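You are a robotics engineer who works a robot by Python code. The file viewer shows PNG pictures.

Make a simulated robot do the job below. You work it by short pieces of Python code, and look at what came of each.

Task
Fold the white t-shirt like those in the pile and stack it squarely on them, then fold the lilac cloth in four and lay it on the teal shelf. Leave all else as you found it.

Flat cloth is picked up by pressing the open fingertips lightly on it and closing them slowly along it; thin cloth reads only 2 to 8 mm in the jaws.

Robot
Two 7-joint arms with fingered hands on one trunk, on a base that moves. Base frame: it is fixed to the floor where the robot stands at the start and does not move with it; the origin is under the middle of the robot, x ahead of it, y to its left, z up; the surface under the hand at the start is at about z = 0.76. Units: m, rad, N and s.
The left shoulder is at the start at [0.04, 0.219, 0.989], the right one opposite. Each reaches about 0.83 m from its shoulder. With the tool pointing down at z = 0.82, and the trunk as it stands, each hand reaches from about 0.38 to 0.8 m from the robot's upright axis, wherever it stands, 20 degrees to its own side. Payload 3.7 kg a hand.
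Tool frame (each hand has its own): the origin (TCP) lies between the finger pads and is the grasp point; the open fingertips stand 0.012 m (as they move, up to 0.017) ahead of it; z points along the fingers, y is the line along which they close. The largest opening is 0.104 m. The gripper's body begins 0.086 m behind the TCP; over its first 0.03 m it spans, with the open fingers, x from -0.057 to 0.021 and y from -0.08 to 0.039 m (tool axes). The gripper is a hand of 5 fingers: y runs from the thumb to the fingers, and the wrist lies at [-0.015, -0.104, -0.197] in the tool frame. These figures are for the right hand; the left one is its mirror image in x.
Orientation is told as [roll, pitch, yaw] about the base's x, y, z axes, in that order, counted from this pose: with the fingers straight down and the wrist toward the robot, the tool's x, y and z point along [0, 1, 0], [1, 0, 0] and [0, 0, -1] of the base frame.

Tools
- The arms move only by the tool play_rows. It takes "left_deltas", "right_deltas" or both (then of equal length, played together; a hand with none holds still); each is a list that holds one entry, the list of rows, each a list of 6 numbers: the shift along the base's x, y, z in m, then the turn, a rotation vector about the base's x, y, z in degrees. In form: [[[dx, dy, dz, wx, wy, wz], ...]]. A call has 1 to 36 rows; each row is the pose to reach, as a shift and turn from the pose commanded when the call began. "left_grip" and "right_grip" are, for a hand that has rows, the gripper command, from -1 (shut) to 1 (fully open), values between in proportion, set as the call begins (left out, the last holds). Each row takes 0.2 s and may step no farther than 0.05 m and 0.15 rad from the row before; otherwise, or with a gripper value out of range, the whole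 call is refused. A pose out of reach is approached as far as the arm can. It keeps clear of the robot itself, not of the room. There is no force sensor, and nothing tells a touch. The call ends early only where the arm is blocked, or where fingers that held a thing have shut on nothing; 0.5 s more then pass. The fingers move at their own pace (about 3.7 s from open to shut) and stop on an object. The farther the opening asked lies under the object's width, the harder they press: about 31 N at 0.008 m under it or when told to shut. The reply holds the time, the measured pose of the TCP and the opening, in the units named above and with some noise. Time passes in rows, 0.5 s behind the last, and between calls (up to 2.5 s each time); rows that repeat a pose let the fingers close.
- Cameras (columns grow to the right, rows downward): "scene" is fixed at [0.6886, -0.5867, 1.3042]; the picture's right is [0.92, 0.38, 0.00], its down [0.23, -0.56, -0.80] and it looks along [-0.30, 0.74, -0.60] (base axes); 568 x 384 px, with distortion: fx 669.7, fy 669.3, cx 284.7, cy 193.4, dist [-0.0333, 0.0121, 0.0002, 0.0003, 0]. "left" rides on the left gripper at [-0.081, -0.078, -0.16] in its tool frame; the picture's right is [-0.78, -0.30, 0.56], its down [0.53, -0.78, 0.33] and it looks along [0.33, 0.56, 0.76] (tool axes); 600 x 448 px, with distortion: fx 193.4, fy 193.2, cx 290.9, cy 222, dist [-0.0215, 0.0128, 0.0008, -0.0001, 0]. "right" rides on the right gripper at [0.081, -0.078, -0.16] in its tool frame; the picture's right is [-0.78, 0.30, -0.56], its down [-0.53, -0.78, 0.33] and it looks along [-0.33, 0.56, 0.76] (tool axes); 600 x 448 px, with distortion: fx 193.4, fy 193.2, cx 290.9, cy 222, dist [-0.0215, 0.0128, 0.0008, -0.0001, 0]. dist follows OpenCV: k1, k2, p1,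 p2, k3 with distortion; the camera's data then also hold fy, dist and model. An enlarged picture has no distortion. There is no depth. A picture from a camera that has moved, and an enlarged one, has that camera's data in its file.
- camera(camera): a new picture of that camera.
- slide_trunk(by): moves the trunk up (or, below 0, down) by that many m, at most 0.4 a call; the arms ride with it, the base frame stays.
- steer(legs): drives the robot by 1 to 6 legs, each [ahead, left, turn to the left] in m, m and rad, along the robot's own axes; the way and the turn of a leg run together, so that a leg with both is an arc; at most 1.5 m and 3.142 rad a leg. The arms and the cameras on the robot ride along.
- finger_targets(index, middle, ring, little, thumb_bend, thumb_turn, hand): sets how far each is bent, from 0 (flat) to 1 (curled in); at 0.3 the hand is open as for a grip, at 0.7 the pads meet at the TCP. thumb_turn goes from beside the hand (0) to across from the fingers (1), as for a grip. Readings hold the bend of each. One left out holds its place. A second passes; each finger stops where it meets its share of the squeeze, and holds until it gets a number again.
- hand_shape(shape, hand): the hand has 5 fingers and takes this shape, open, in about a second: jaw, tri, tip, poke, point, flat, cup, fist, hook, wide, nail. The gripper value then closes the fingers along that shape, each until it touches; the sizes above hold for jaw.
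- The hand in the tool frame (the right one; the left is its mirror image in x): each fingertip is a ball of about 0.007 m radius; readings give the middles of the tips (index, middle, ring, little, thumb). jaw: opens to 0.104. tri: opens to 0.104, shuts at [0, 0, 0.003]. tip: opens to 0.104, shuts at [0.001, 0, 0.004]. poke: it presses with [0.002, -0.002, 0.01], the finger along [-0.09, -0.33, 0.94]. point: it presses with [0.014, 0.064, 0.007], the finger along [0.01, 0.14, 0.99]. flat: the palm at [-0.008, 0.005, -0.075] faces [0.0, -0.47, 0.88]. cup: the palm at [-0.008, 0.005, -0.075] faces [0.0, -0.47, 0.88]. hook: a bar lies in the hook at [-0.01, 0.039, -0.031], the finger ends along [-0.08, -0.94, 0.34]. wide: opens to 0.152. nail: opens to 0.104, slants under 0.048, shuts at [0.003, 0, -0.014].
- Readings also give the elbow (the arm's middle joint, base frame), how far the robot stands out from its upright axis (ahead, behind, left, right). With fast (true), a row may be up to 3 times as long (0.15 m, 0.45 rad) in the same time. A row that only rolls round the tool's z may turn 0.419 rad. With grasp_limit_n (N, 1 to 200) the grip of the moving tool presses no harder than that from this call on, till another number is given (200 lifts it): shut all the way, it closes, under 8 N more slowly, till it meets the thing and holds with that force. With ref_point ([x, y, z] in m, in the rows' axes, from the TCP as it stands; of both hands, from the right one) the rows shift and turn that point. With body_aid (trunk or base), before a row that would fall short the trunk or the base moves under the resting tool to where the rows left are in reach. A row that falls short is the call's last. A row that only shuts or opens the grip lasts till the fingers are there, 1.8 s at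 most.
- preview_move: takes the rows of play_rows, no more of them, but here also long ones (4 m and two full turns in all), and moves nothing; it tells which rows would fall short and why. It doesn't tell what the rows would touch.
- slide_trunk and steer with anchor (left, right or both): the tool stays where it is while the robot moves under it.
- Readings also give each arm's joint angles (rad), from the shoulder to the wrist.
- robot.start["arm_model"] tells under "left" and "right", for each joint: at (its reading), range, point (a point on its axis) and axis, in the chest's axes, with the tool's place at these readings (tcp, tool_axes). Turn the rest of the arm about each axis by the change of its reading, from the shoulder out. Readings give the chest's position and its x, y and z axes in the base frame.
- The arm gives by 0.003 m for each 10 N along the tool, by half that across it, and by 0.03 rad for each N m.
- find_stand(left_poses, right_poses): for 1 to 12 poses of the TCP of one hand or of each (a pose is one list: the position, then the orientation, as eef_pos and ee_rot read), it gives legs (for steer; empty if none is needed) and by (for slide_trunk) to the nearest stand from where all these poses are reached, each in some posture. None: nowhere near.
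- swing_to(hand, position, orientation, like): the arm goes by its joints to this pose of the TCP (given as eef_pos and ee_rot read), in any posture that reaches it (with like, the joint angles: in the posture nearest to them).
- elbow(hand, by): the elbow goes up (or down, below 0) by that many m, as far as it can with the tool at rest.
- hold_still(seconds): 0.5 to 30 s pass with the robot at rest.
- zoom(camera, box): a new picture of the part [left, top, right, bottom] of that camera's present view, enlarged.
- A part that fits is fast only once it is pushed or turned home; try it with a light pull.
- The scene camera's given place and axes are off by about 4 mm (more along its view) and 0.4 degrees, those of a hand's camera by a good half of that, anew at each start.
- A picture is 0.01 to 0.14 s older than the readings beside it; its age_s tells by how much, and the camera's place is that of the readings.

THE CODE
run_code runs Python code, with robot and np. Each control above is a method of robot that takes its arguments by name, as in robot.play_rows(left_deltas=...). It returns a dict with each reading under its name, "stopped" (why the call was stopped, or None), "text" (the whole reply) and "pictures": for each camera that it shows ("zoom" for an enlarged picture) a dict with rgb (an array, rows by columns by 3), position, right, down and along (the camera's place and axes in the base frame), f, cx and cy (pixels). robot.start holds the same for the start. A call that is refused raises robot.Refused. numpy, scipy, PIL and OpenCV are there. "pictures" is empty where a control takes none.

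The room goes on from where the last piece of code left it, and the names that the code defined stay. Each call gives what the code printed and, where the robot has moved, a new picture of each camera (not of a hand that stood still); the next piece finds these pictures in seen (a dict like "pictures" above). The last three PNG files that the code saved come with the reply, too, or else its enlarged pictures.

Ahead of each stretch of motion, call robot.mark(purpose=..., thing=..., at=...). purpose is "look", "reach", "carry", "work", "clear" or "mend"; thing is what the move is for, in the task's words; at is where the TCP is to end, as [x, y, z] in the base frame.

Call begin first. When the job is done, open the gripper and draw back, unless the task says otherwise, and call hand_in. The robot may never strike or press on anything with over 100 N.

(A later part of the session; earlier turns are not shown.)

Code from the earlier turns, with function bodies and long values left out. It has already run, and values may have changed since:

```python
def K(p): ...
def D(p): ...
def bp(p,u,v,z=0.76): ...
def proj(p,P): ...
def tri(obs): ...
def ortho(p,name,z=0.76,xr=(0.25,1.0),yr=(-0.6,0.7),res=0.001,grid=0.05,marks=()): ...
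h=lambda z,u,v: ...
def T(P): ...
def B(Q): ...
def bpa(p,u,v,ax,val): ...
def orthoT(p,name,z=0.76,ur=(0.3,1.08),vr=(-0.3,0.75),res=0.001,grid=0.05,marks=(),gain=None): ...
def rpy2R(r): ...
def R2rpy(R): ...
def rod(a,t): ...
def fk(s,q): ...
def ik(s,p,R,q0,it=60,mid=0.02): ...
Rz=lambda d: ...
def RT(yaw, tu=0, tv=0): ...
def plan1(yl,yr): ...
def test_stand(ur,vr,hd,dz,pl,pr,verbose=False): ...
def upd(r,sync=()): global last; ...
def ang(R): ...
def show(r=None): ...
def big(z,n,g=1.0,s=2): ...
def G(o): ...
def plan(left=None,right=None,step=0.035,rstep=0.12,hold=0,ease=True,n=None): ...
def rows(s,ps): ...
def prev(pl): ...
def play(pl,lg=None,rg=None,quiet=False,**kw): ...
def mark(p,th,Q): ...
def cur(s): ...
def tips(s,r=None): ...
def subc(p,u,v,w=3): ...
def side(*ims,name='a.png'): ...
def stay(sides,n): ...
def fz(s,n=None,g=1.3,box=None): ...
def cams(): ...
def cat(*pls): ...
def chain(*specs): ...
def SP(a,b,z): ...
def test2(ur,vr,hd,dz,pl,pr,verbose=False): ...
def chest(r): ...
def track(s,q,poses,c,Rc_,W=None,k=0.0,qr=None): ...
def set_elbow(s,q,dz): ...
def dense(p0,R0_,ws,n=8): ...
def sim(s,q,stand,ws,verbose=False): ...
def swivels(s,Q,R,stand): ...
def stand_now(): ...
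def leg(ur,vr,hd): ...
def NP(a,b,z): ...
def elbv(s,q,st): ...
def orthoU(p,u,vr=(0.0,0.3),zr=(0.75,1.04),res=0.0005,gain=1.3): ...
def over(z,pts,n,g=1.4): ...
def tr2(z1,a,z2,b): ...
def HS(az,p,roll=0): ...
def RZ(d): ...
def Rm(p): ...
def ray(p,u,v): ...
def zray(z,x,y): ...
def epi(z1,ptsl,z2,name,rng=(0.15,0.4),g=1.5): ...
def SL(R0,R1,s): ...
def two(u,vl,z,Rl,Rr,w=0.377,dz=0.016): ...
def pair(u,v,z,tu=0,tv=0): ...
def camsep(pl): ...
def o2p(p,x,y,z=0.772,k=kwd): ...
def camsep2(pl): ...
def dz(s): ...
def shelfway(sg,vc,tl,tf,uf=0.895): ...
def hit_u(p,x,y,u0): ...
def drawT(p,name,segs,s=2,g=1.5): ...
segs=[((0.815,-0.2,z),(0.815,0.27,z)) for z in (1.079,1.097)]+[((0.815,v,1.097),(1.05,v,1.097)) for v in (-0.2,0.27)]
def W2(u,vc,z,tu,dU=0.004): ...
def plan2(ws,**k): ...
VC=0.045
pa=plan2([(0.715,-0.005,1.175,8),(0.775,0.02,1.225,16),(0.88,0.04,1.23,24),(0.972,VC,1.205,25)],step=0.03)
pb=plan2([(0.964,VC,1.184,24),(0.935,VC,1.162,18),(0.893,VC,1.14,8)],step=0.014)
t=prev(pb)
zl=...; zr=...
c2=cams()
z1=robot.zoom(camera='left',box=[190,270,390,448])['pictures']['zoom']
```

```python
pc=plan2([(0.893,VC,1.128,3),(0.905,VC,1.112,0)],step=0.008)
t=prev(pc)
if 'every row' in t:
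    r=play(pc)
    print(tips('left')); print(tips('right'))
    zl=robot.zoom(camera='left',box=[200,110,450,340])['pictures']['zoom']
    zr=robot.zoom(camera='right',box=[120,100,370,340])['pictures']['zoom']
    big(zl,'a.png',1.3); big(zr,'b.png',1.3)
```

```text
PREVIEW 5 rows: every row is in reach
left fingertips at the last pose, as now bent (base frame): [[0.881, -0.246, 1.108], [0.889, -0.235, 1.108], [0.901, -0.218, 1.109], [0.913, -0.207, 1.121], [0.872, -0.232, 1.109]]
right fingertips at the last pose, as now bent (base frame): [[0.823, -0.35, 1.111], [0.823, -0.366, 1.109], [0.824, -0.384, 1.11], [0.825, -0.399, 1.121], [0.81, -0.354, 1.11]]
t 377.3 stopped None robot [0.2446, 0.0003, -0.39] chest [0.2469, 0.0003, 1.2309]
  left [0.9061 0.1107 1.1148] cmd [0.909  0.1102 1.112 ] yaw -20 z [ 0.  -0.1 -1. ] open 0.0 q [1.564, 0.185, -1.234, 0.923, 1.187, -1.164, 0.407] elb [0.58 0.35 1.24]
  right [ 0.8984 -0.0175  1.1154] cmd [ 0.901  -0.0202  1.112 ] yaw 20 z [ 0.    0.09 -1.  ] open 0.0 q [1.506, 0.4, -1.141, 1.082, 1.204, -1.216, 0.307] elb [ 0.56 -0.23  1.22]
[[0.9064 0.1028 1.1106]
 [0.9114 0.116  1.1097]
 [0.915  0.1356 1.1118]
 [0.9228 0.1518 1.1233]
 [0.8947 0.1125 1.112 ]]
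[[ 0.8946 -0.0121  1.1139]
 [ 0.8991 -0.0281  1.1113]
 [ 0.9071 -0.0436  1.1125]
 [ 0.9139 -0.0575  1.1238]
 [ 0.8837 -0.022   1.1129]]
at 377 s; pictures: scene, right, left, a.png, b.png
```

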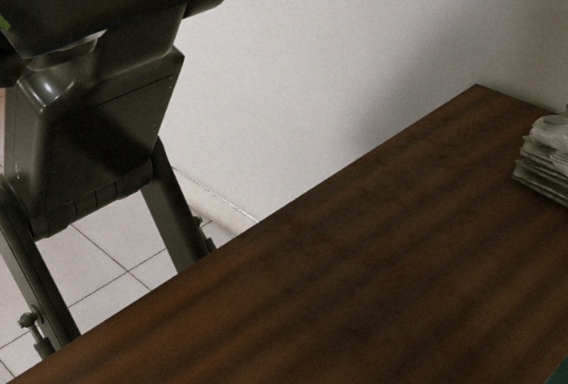

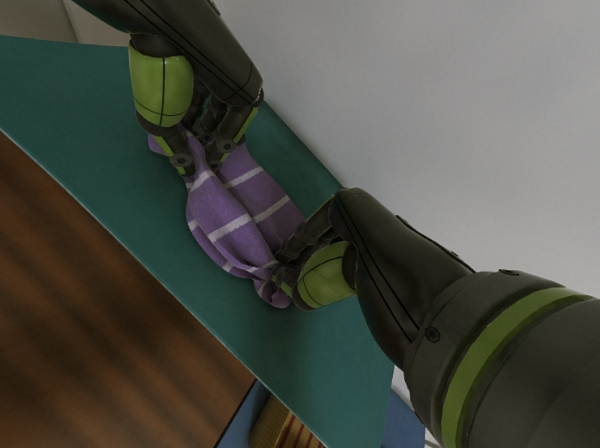

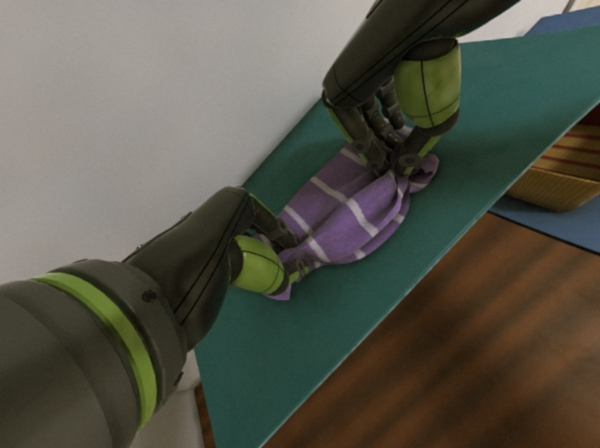

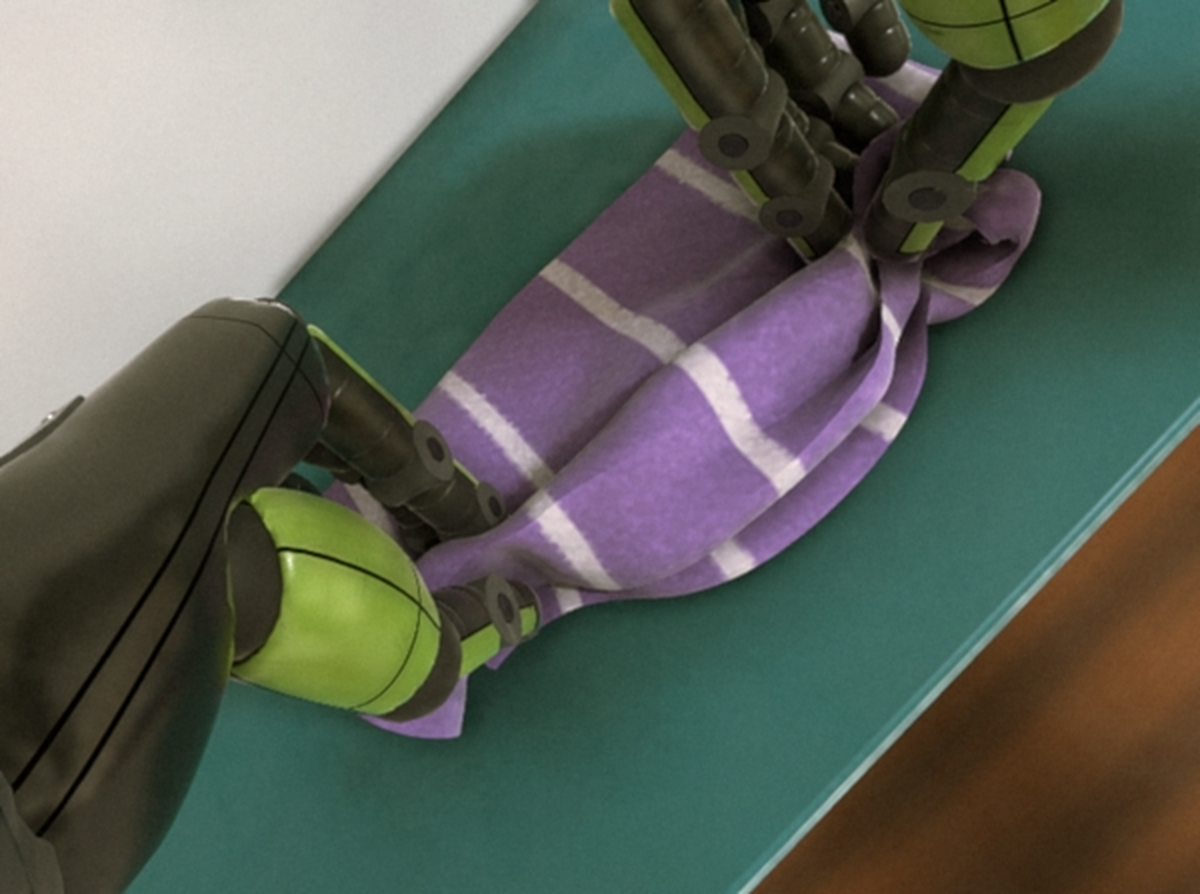

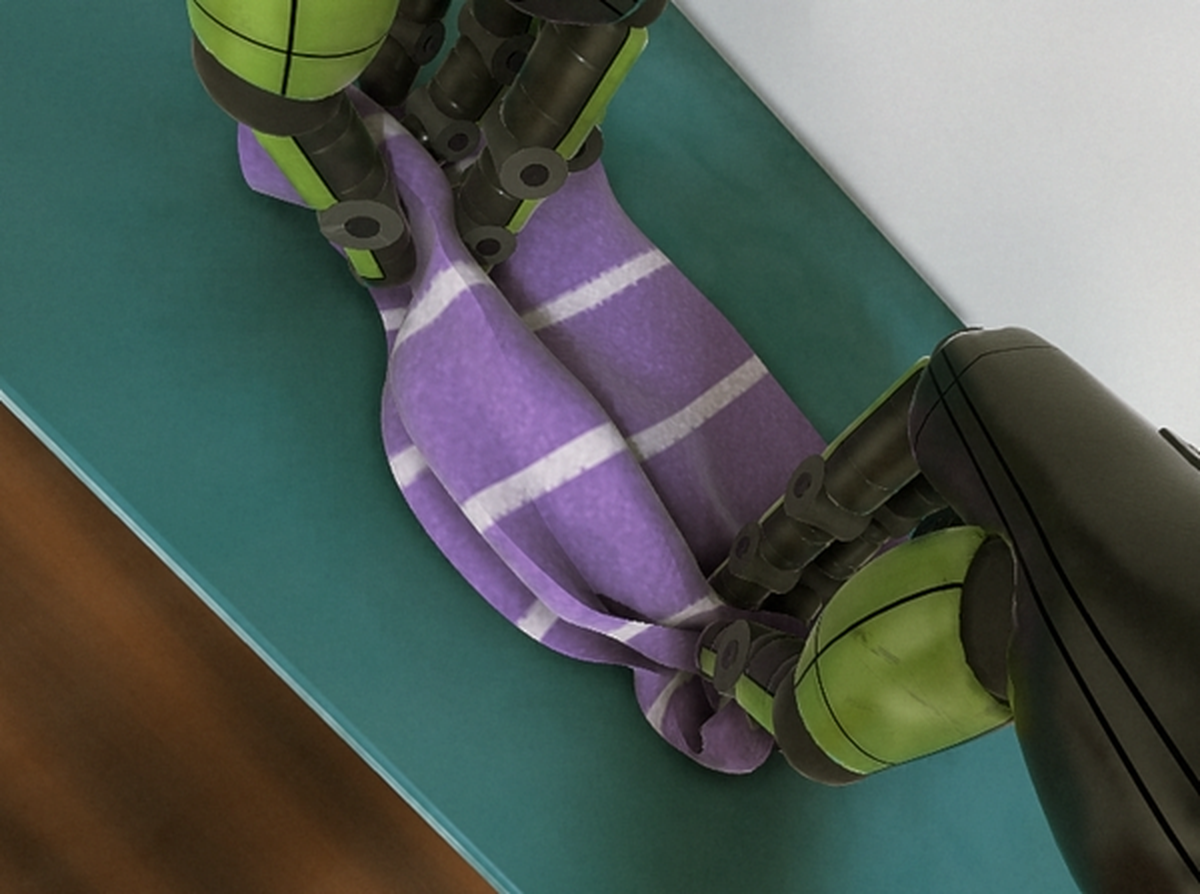

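```python
mark('clear','lilac cloth',(0.909,0.110,1.1115))
w=W2(0.905,VC,1.1115,1.0)
pl={'left':[(B(w[0][0]),w[0][1])]*13,'right':[(B(w[1][0]),w[1][1])]*13}
r=play(pl,lg=G(0.068),rg=G(0.068))
print(tips('left')); print(tips('right'))
zl=robot.zoom(camera='left',box=[200,110,450,340])['pictures']['zoom']
zr=robot.zoom(camera='right',box=[120,100,370,340])['pictures']['zoom']
big(zl,'a.png',1.3); big(zr,'b.png',1.3)
```

```text
t 380.3 stopped None robot [0.2446, 0.0002, -0.39] chest [0.2481, -0.0004, 1.2309]
  left [0.907  0.1109 1.1133] cmd [0.909  0.1102 1.1115] yaw -20 z [ 0.01 -0.1  -1.  ] open 0.0703 q [1.56, 0.194, -1.237, 0.942, 1.176, -1.157, 0.417] elb [0.58 0.35 1.24]
  right [ 0.8994 -0.0185  1.1136] cmd [ 0.901  -0.0202  1.1115] yaw 20 z [ 0.02  0.09 -1.  ] open 0.0301 q [1.497, 0.412, -1.141, 1.11, 1.189, -1.201, 0.319] elb [ 0.56 -0.24  1.22]
[[0.9437 0.0907 1.113 ]
 [0.9487 0.1069 1.11  ]
 [0.9565 0.1231 1.112 ]
 [0.9619 0.1371 1.1238]
 [0.8688 0.1239 1.1075]]
[[ 0.9164 -0.0056  1.1126]
 [ 0.9246 -0.0201  1.1105]
 [ 0.9238 -0.0394  1.1127]
 [ 0.9317 -0.0533  1.1232]
 [ 0.8818 -0.0241  1.11  ]]
at 380 s; pictures: scene, right, left, a.png, b.png
```

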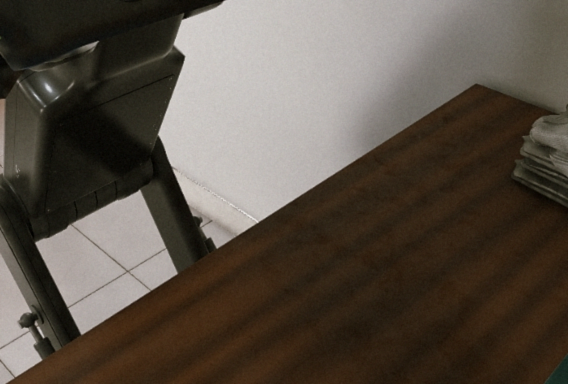

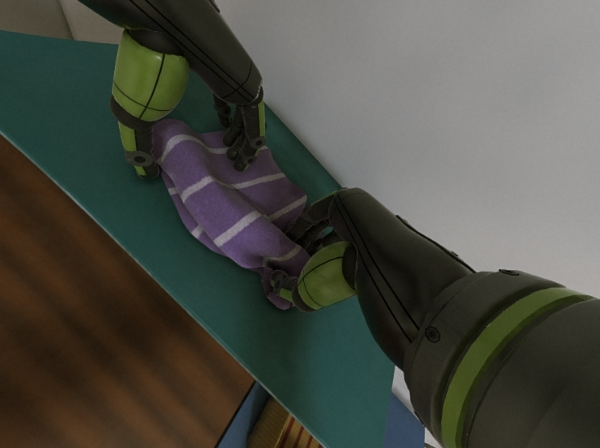

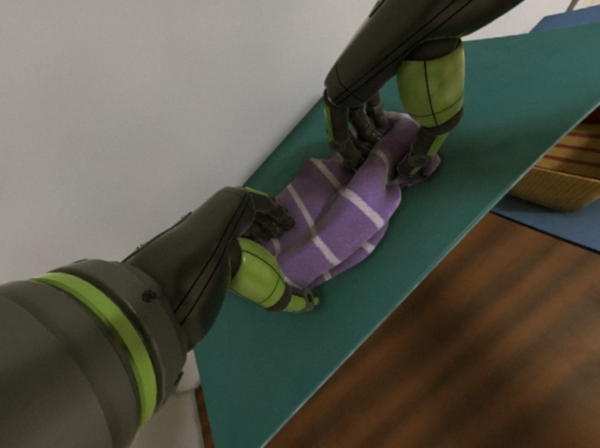

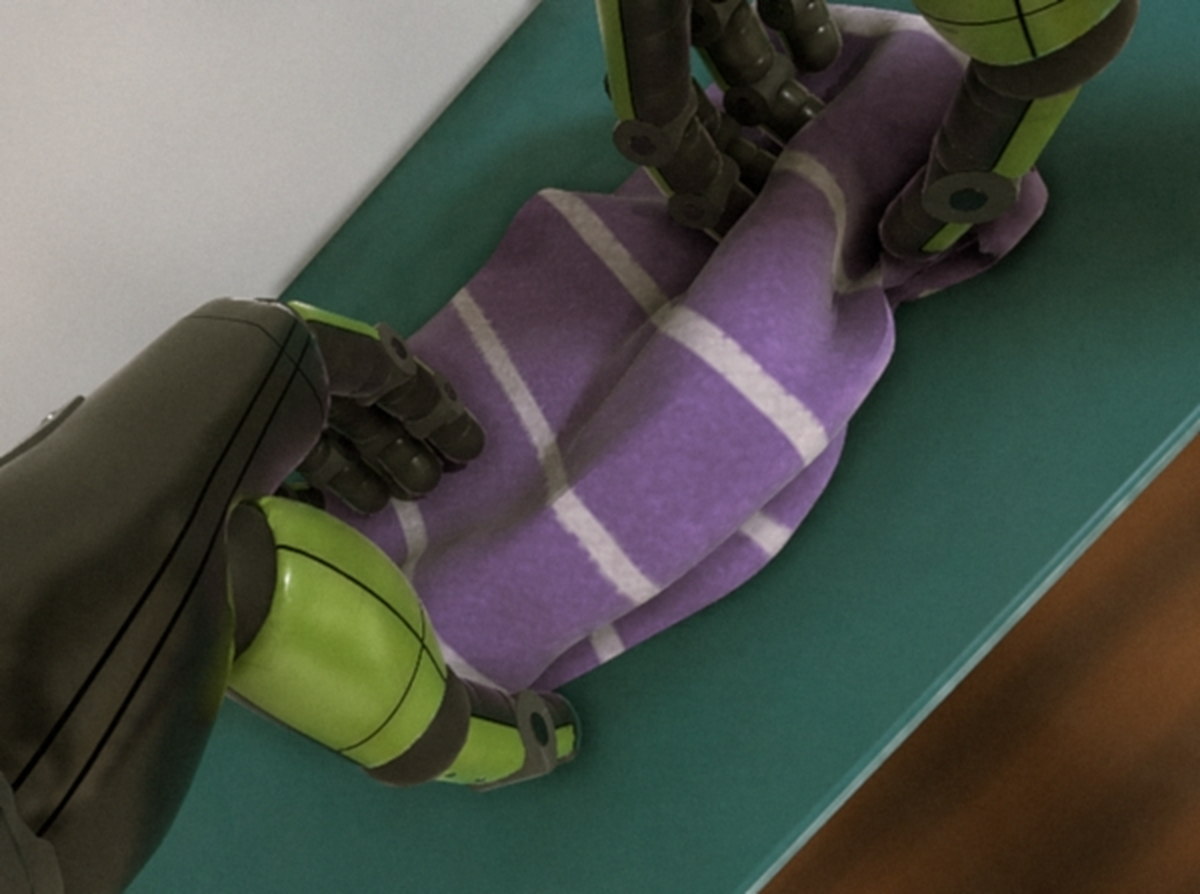

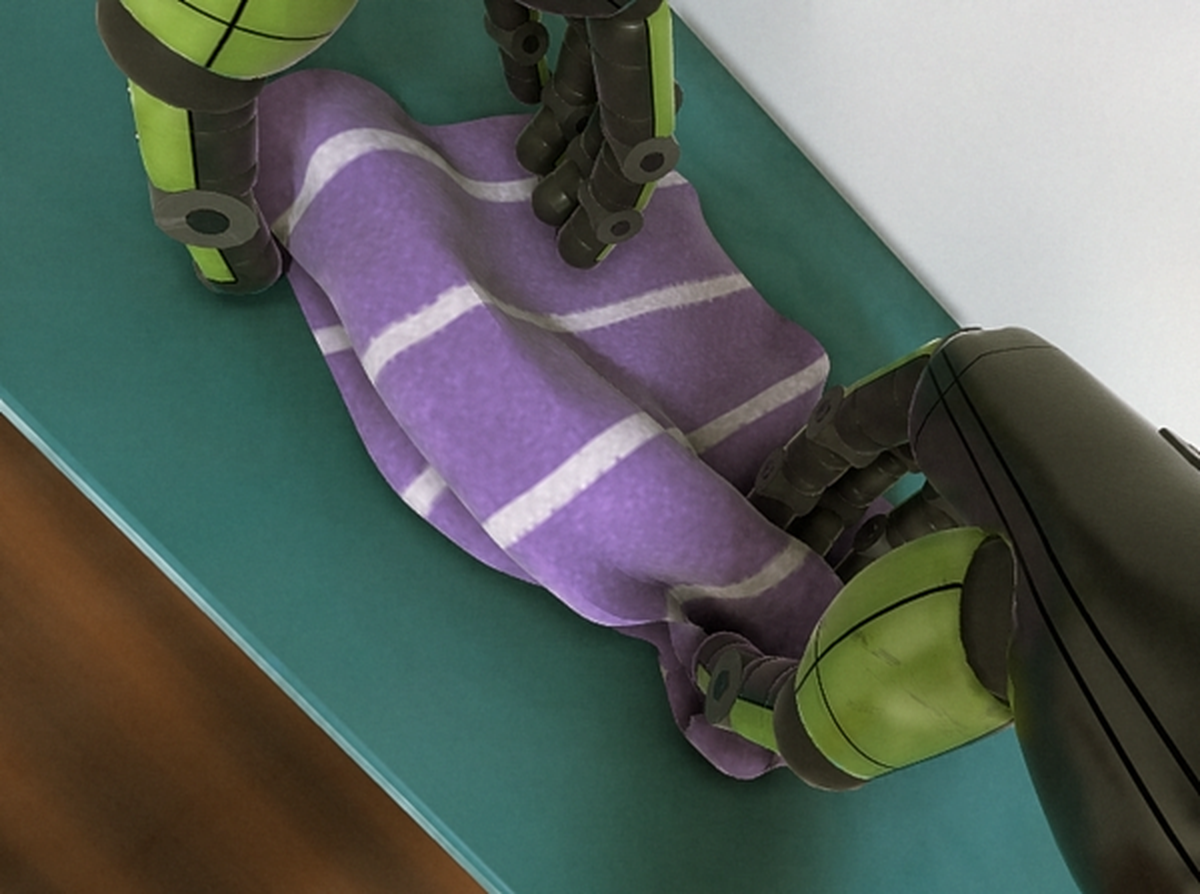

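```python
w=W2(0.905,VC,1.1135,1.0)
pl={'right':[(B(w[1][0]),w[1][1])]*8}
r=play(pl,rg=G(0.068))
print(tips('left')); print(tips('right'), last['right_bend'], last['left_bend'])
zl=robot.zoom(camera='left',box=[200,110,450,340])['pictures']['zoom']
zr=robot.zoom(camera='right',box=[120,100,370,340])['pictures']['zoom']
big(zl,'a.png',1.3); big(zr,'b.png',1.3)
```

```text
t 382.2 stopped None robot [0.2446, 0.0002, -0.39] chest [0.2484, -0.0006, 1.2308]
  left [0.9067 0.111  1.1134] cmd [0.909  0.1102 1.1115] yaw -20 z [ 0.02 -0.1  -1.  ] open 0.07 q [1.559, 0.201, -1.239, 0.96, 1.168, -1.154, 0.428] elb [0.58 0.36 1.23]
  right [ 0.8997 -0.0185  1.1147] cmd [ 0.901  -0.0202  1.1135] yaw 20 z [ 0.02  0.09 -1.  ] open 0.0301 q [1.499, 0.412, -1.141, 1.11, 1.189, -1.204, 0.319] elb [ 0.56 -0.24  1.22]
[[0.9433 0.0908 1.1134]
 [0.9483 0.107  1.1104]
 [0.9561 0.1232 1.1125]
 [0.9614 0.1372 1.1244]
 [0.8679 0.1247 1.1066]]
[[ 0.9167 -0.0056  1.1137]
 [ 0.9248 -0.0201  1.1116]
 [ 0.924  -0.0394  1.1138]
 [ 0.9319 -0.0533  1.1243]
 [ 0.8801 -0.0245  1.1109]] [0.6, 0.58, 0.63, 0.63, 0.59, 1.0] [0.44, 0.44, 0.44, 0.44, 0.42, 0.99]
at 382 s; pictures: scene, a.png, b.png
```

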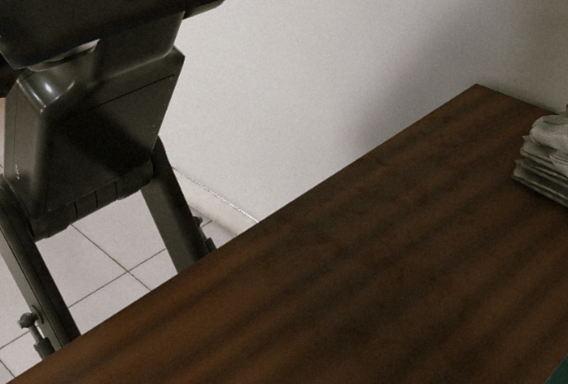

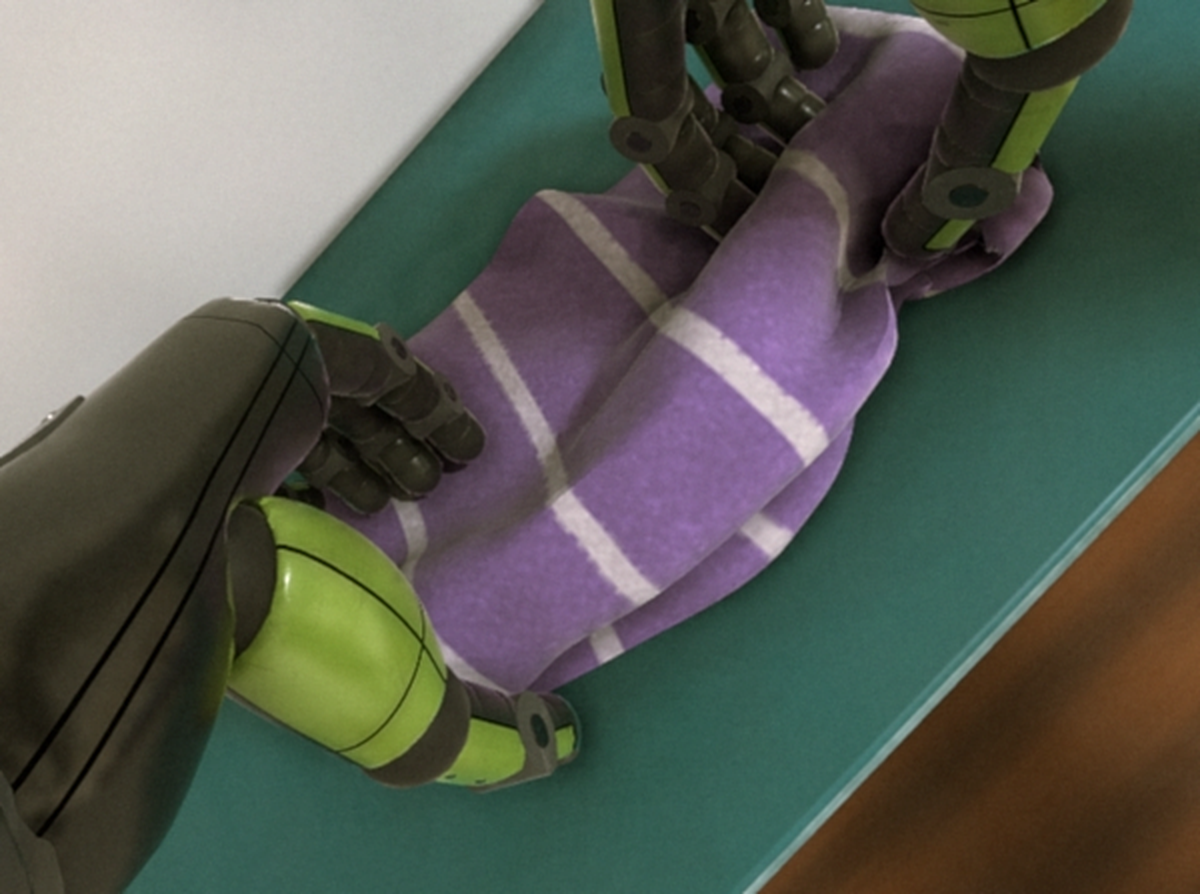

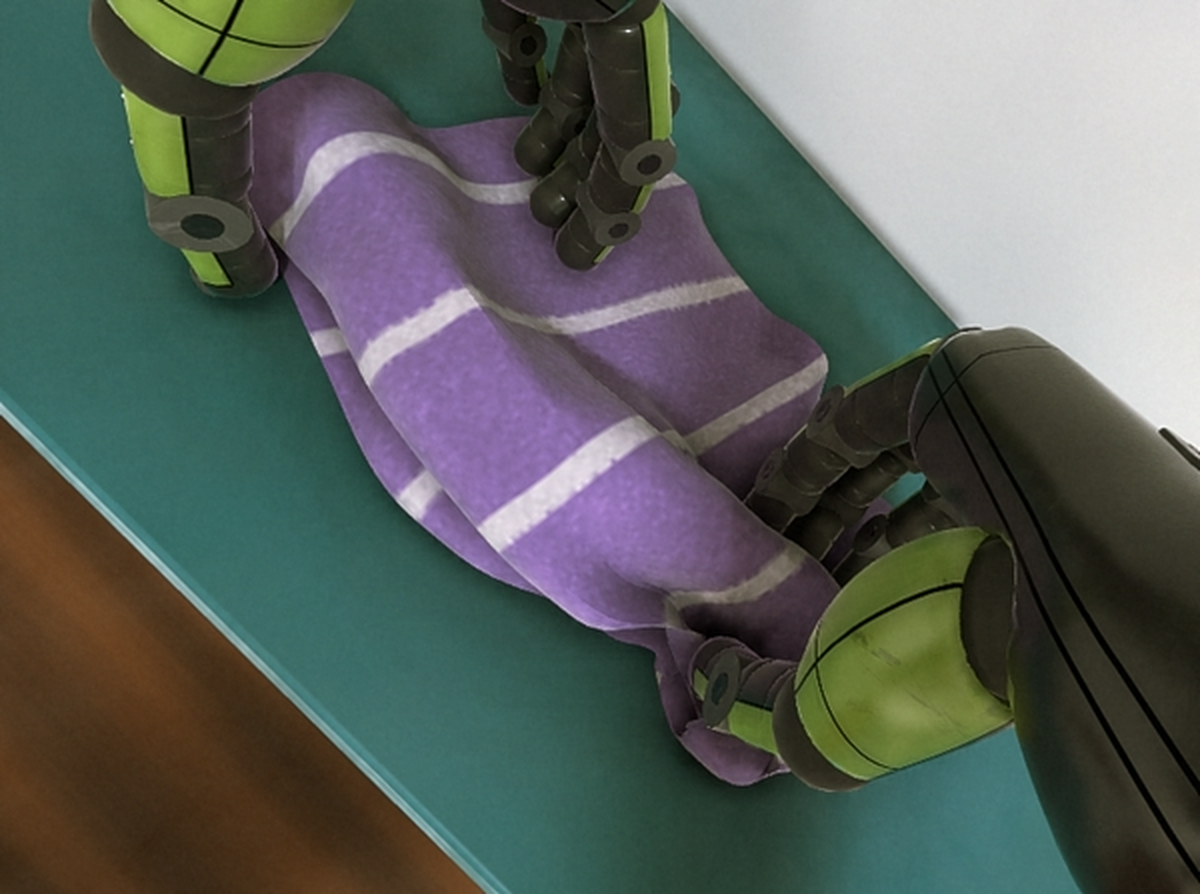

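```python
print(r['text'][:900])
pl={'right':[(B(w[1][0]),w[1][1])]*8}
r=play(pl,rg=G(0.074))
print(tips('right'), last['right_bend'])
zl=robot.zoom(camera='left',box=[200,110,450,340])['pictures']['zoom']
zr=robot.zoom(camera='right',box=[120,100,370,340])['pictures']['zoom']
big(zl,'a.png',1.3); big(zr,'b.png',1.3)
```

```text
clock: 382.2
left_eef_pos: [0.8818, -0.2383, 1.1134]
left_ee_rot: [-0.084, -0.052, -0.735]
left_opening: 0.07
left_shape: jaw
left_bend: [0.44, 0.44, 0.44, 0.44, 0.42, 0.99]
left_fingertips: [[-0.0062, 0.0413, 0.0027], [0.0109, 0.0403, 0.0042], [0.0286, 0.0422, 0.0007], [0.0425, 0.043, -0.0124], [0.0, -0.0414, 0.0047]]
left_joint angles: [1.559, 0.201, -1.239, 0.96, 1.168, -1.154, 0.428]
left_elbow: [0.672, 0.1111, 1.2339]
right_eef_pos: [0.8266, -0.3556, 1.1147]
right_ee_rot: [0.082, -0.052, -0.038]
right_opening: 0.0301
right_shape: jaw
right_bend: [0.6, 0.58, 0.63, 0.63, 0.59, 1.0]
right_fingertips: [[0.0061, 0.0203, 0.0026], [-0.0104, 0.0229, 0.0035], [-0.028, 0.0157, -0.0006], [-0.0429, 0.0189, -0.0122], [0.0008, -0.0206, 0.0028]]
right_joint angles: [1.499, 0.412, -1.141, 1.11, 1.189, -1.204, 0.319]
right_elbow: [0.4319, -0.4311, 1.218]
right joints allow a turn about the tool's z 
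t 385.7 stopped None robot [0.2446, 0.0003, -0.39] chest [0.2477, -0.0001, 1.2308]
  left [0.9064 0.111  1.1129] cmd [0.909  0.1102 1.1115] yaw -20 z [ 0.02 -0.09 -1.  ] open 0.0658 q [1.559, 0.197, -1.239, 0.953, 1.169, -1.154, 0.424] elb [0.58 0.35 1.23]
  right [ 0.8988 -0.0188  1.1145] cmd [ 0.901  -0.0202  1.1135] yaw 20 z [ 0.02  0.09 -1.  ] open 0.0731 q [1.497, 0.412, -1.14, 1.108, 1.19, -1.204, 0.318] elb [ 0.56 -0.24  1.22]
[[ 0.9374  0.0023  1.1131]
 [ 0.9443 -0.0134  1.1122]
 [ 0.9495 -0.0302  1.1144]
 [ 0.955  -0.0436  1.1265]
 [ 0.8555 -0.0335  1.1094]] [0.42, 0.41, 0.42, 0.42, 0.43, 0.99]
at 386 s; pictures: scene, right, left, a.png, b.png
```

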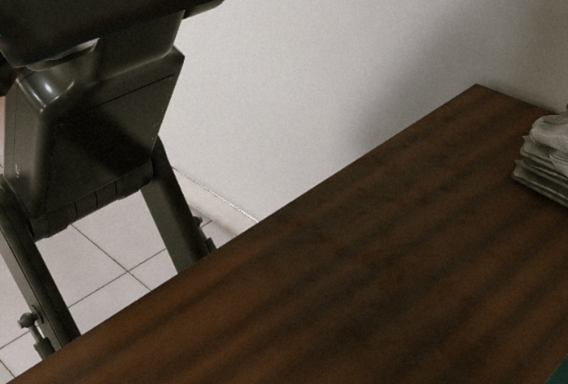

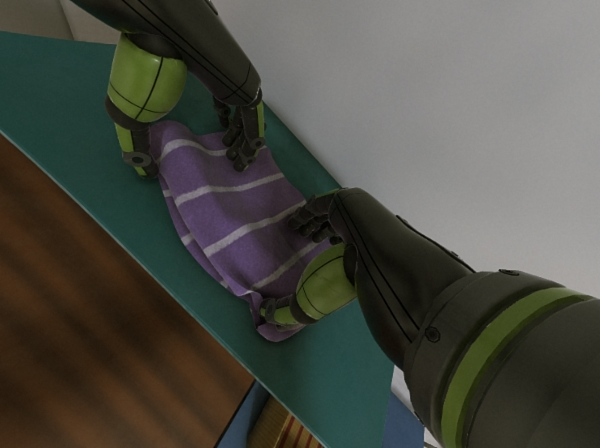

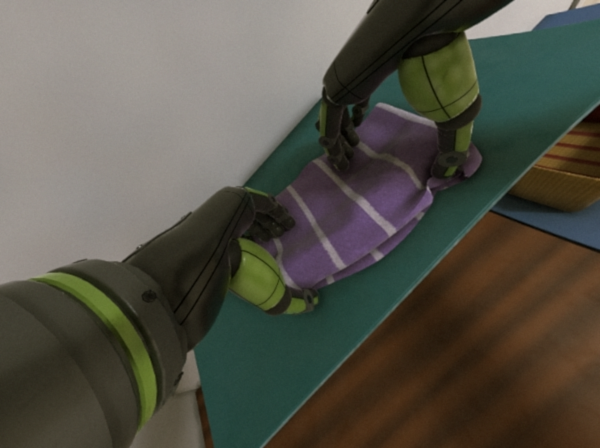

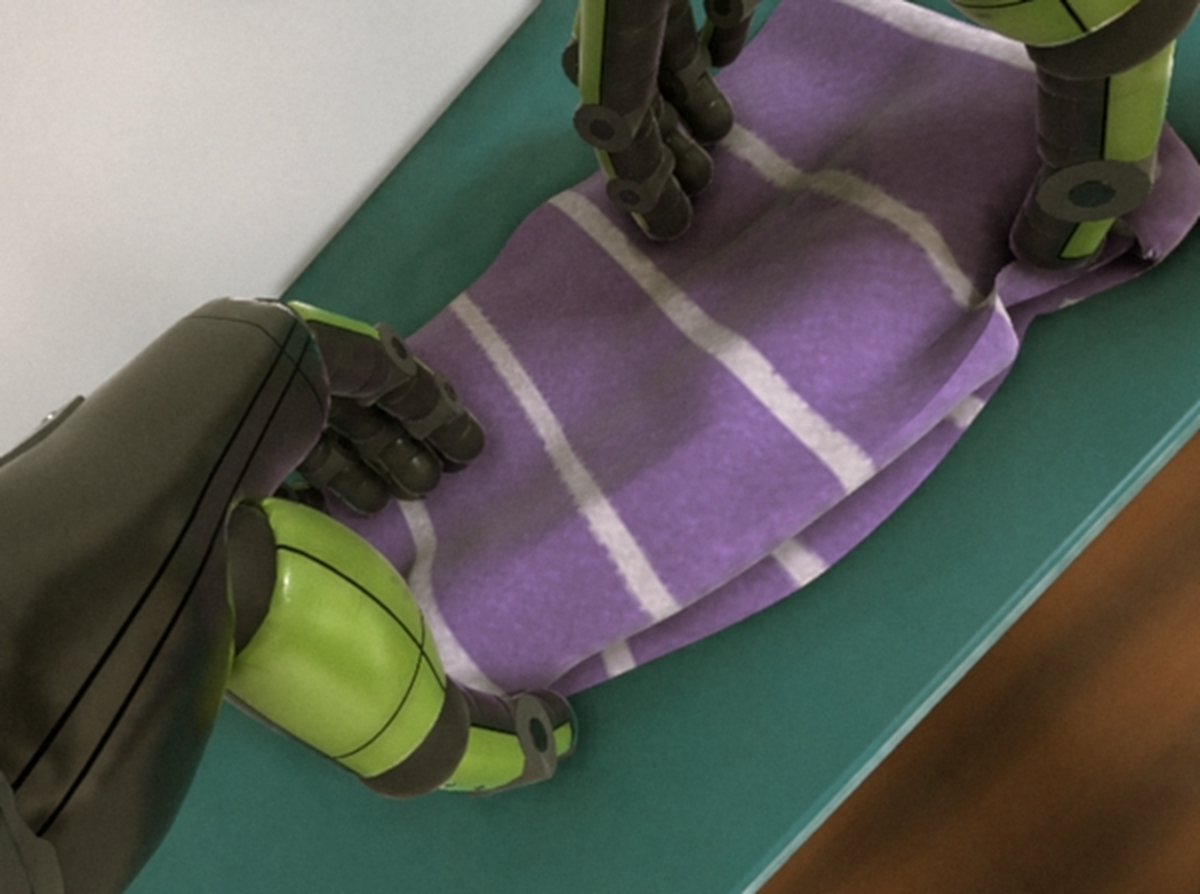

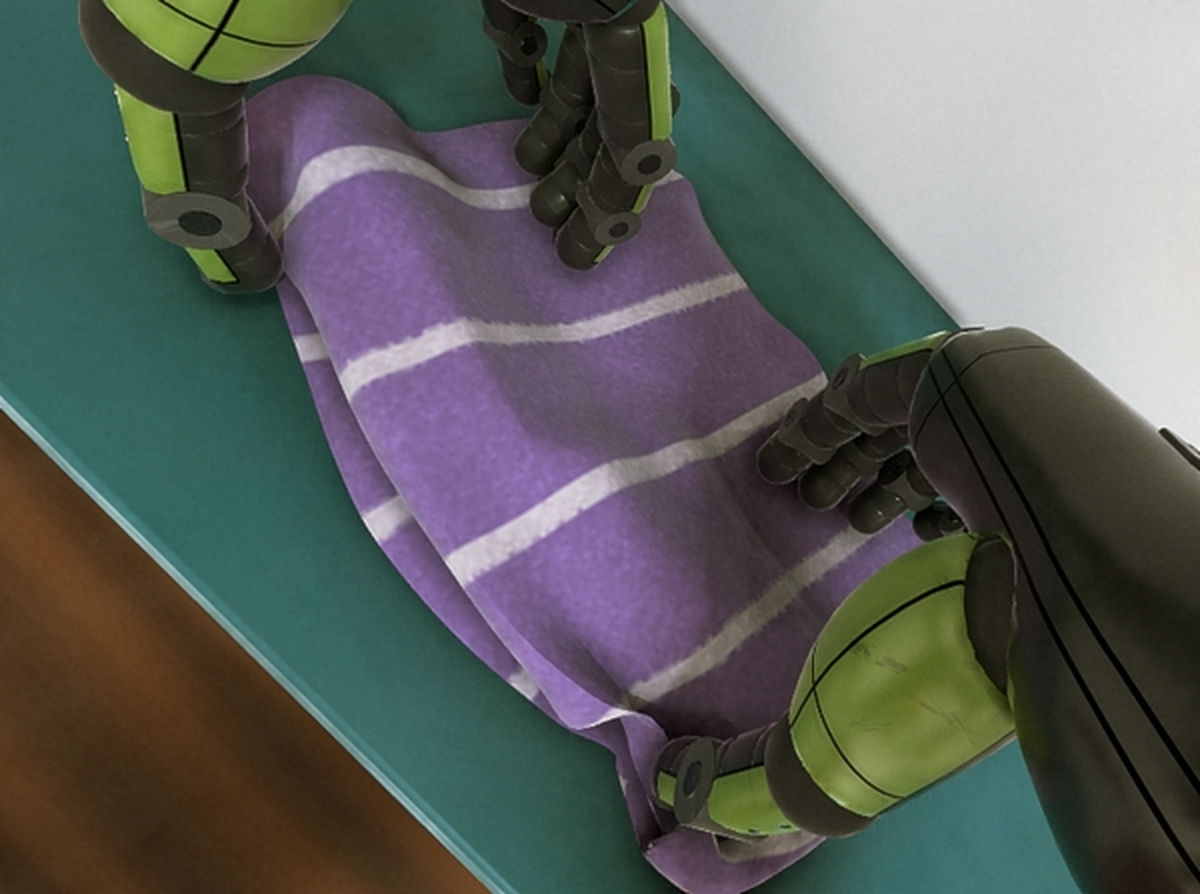

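```python
mark('clear','lilac cloth',(0.90,0.12,1.16))
wl=((0.900,0.118,1.16),RT(-20,3,-5.5)); wr=((0.893,-0.03,1.16),RT(20,3,5.5))
pl=plan(left=[((0.907,0.1105,1.13),RT(-20,1,-5.5)),wl],right=[((0.900,-0.02,1.13),RT(20,1,5.5)),wr],step=0.015)
r=play(pl)
zl=robot.zoom(camera='left',box=[200,110,450,340])['pictures']['zoom']
zr=robot.zoom(camera='right',box=[120,100,370,340])['pictures']['zoom']
kws=dict(z=1.105,ur=(0.79,1.07),vr=(-0.13,0.23),res=0.0004,grid=0.025,gain=1.3)
orthoT(zl,'ol.png',**kws); orthoT(zr,'or.png',**kws); big(zr,'b.png',1.3)
```

```text
t 387.3 stopped None robot [0.2446, 0.0002, -0.39] chest [0.2484, -0.0007, 1.2359]
  left [0.8981 0.1182 1.1607] cmd [0.9   0.118 1.16 ] yaw -20 z [ 0.05 -0.09 -0.99] open 0.0668 q [1.616, 0.239, -1.222, 1.033, 1.176, -1.208, 0.452] elb [0.58 0.37 1.26]
  right [ 0.891  -0.0293  1.1605] cmd [ 0.893 -0.03   1.16 ] yaw 20 z [ 0.05  0.09 -0.99] open 0.0759 q [1.548, 0.45, -1.108, 1.168, 1.197, -1.26, 0.33] elb [ 0.56 -0.25  1.24]
at 387 s; pictures: scene, right, left, ol.png, or.png, b.png
```

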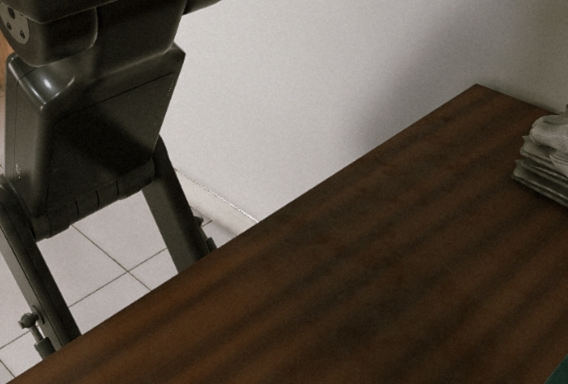

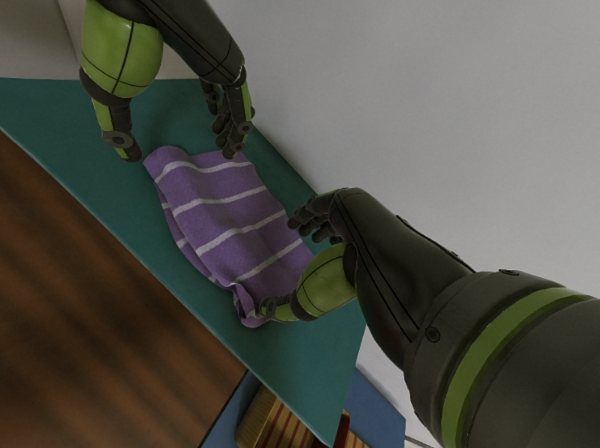

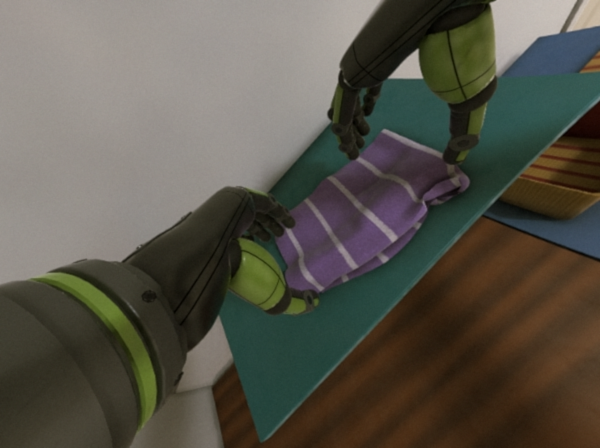

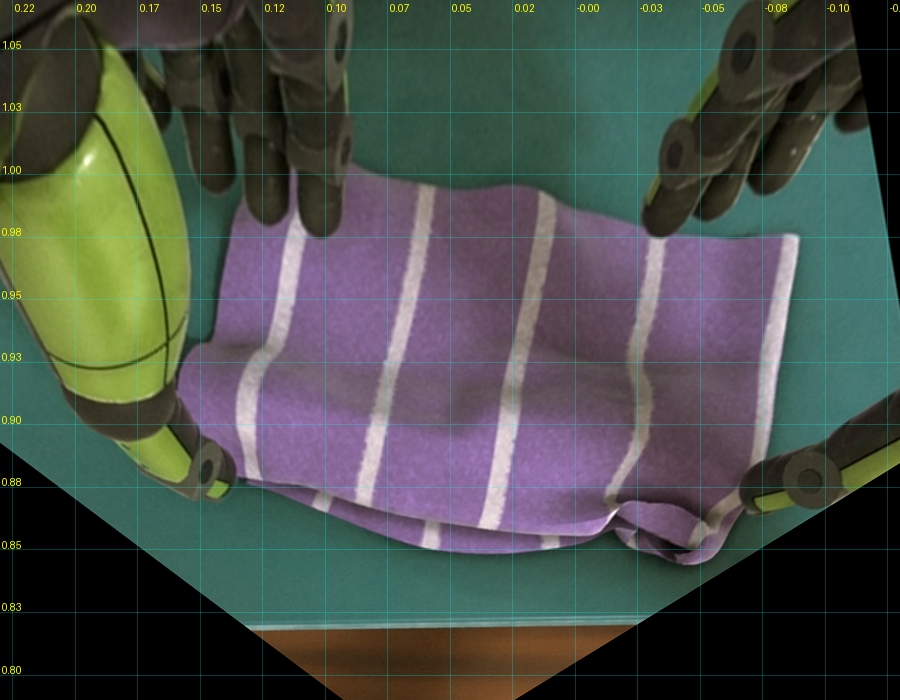

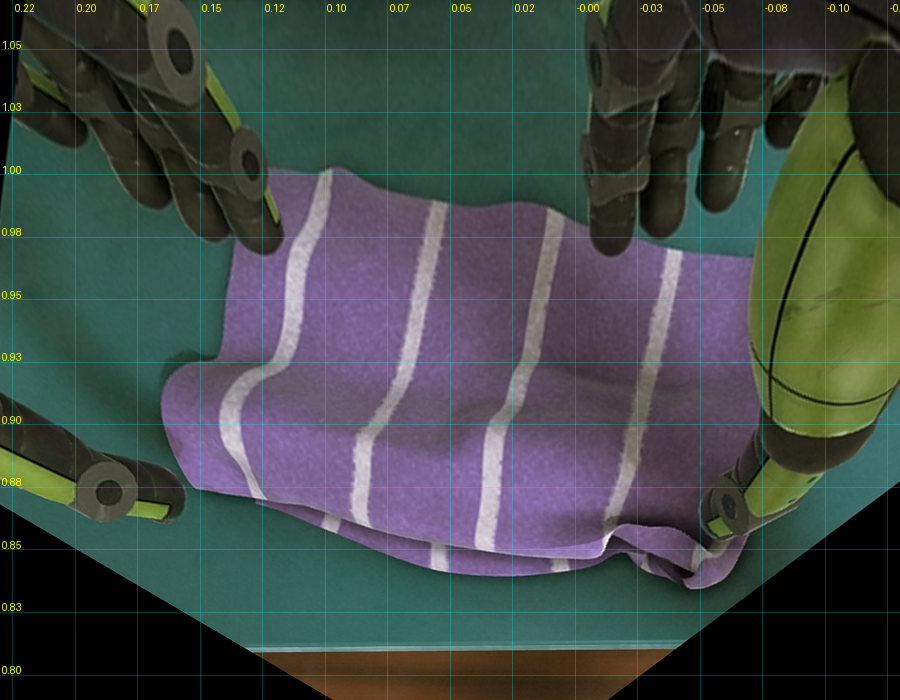

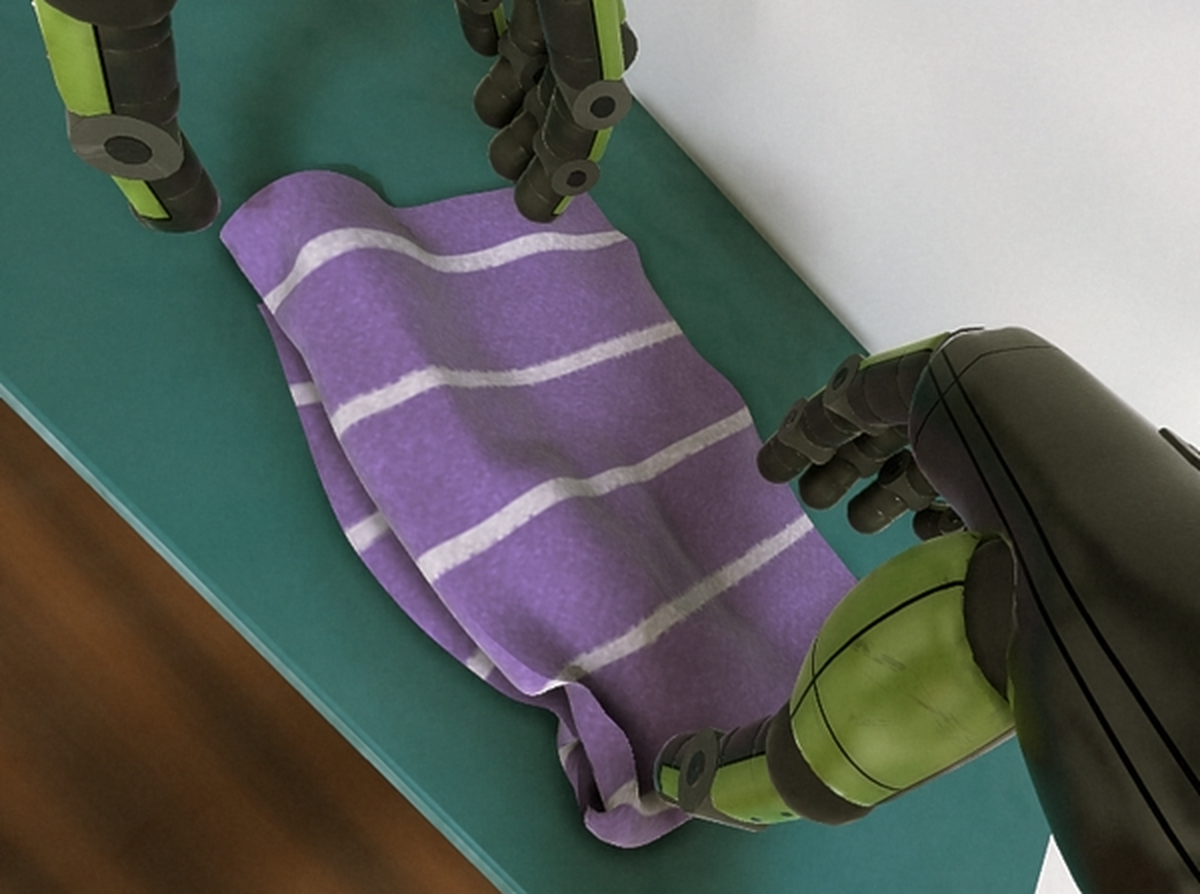

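```python
def o2(p,x,y): return o2p(p,x,y,z=1.105,k=kws)
for n,(a,b) in {'s1 near':((253,478),(258,497)),'s1 foot':((283,335),(287,355)),'s2 near':((364,504),(360,525)),'s3 near':((489,528),(485,550)),'low s2':((320,509),(330,531)),'low s3':((431,547),(439,570)),'far s2':((427,186),(439,202)),'far s3':((546,195),(555,211)),'s1 top':((246,405),(232,415)),'kink':((612,510),(607,535))}.items():
    P,e=tri([o2(zl,*a),o2(zr,*b)]); print(n,np.round(T(P),4),np.round(e,4))
z1=robot.zoom(camera='left',box=[395,140,485,230])['pictures']['zoom']
z2=robot.zoom(camera='right',box=[205,255,295,345])['pictures']['zoom']
z3=robot.zoom(camera='right',box=[125,125,245,235])['pictures']['zoom']
big(z1,'a.png',1.6); big(z2,'b.png',1.6); big(z3,'c.png',1.6)
```

```text
s1 near [0.876  0.129  1.1026] [0.0035 0.0035]
s1 foot [0.9325 0.1166 1.1042] [0.0033 0.0033]
s2 near [0.8621 0.0844 1.1108] [0.0039 0.0039]
s3 near [0.853  0.0356 1.1093] [0.0042 0.0042]
low s2 [0.865  0.1025 1.0964] [0.0042 0.0042]
low s3 [0.8488 0.0566 1.0972] [0.0045 0.0045]
far s2 [1.0051 0.0578 1.0919] [0.0023 0.0023]
far s3 [0.9997 0.0082 1.0935] [0.0023 0.0023]
s1 top [0.8974 0.1281 1.1203] [0.0019 0.0019]
kink [ 0.8596 -0.0124  1.1088] [0.0047 0.0047]
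at 387 s; pictures: a.png, b.png, c.png
```

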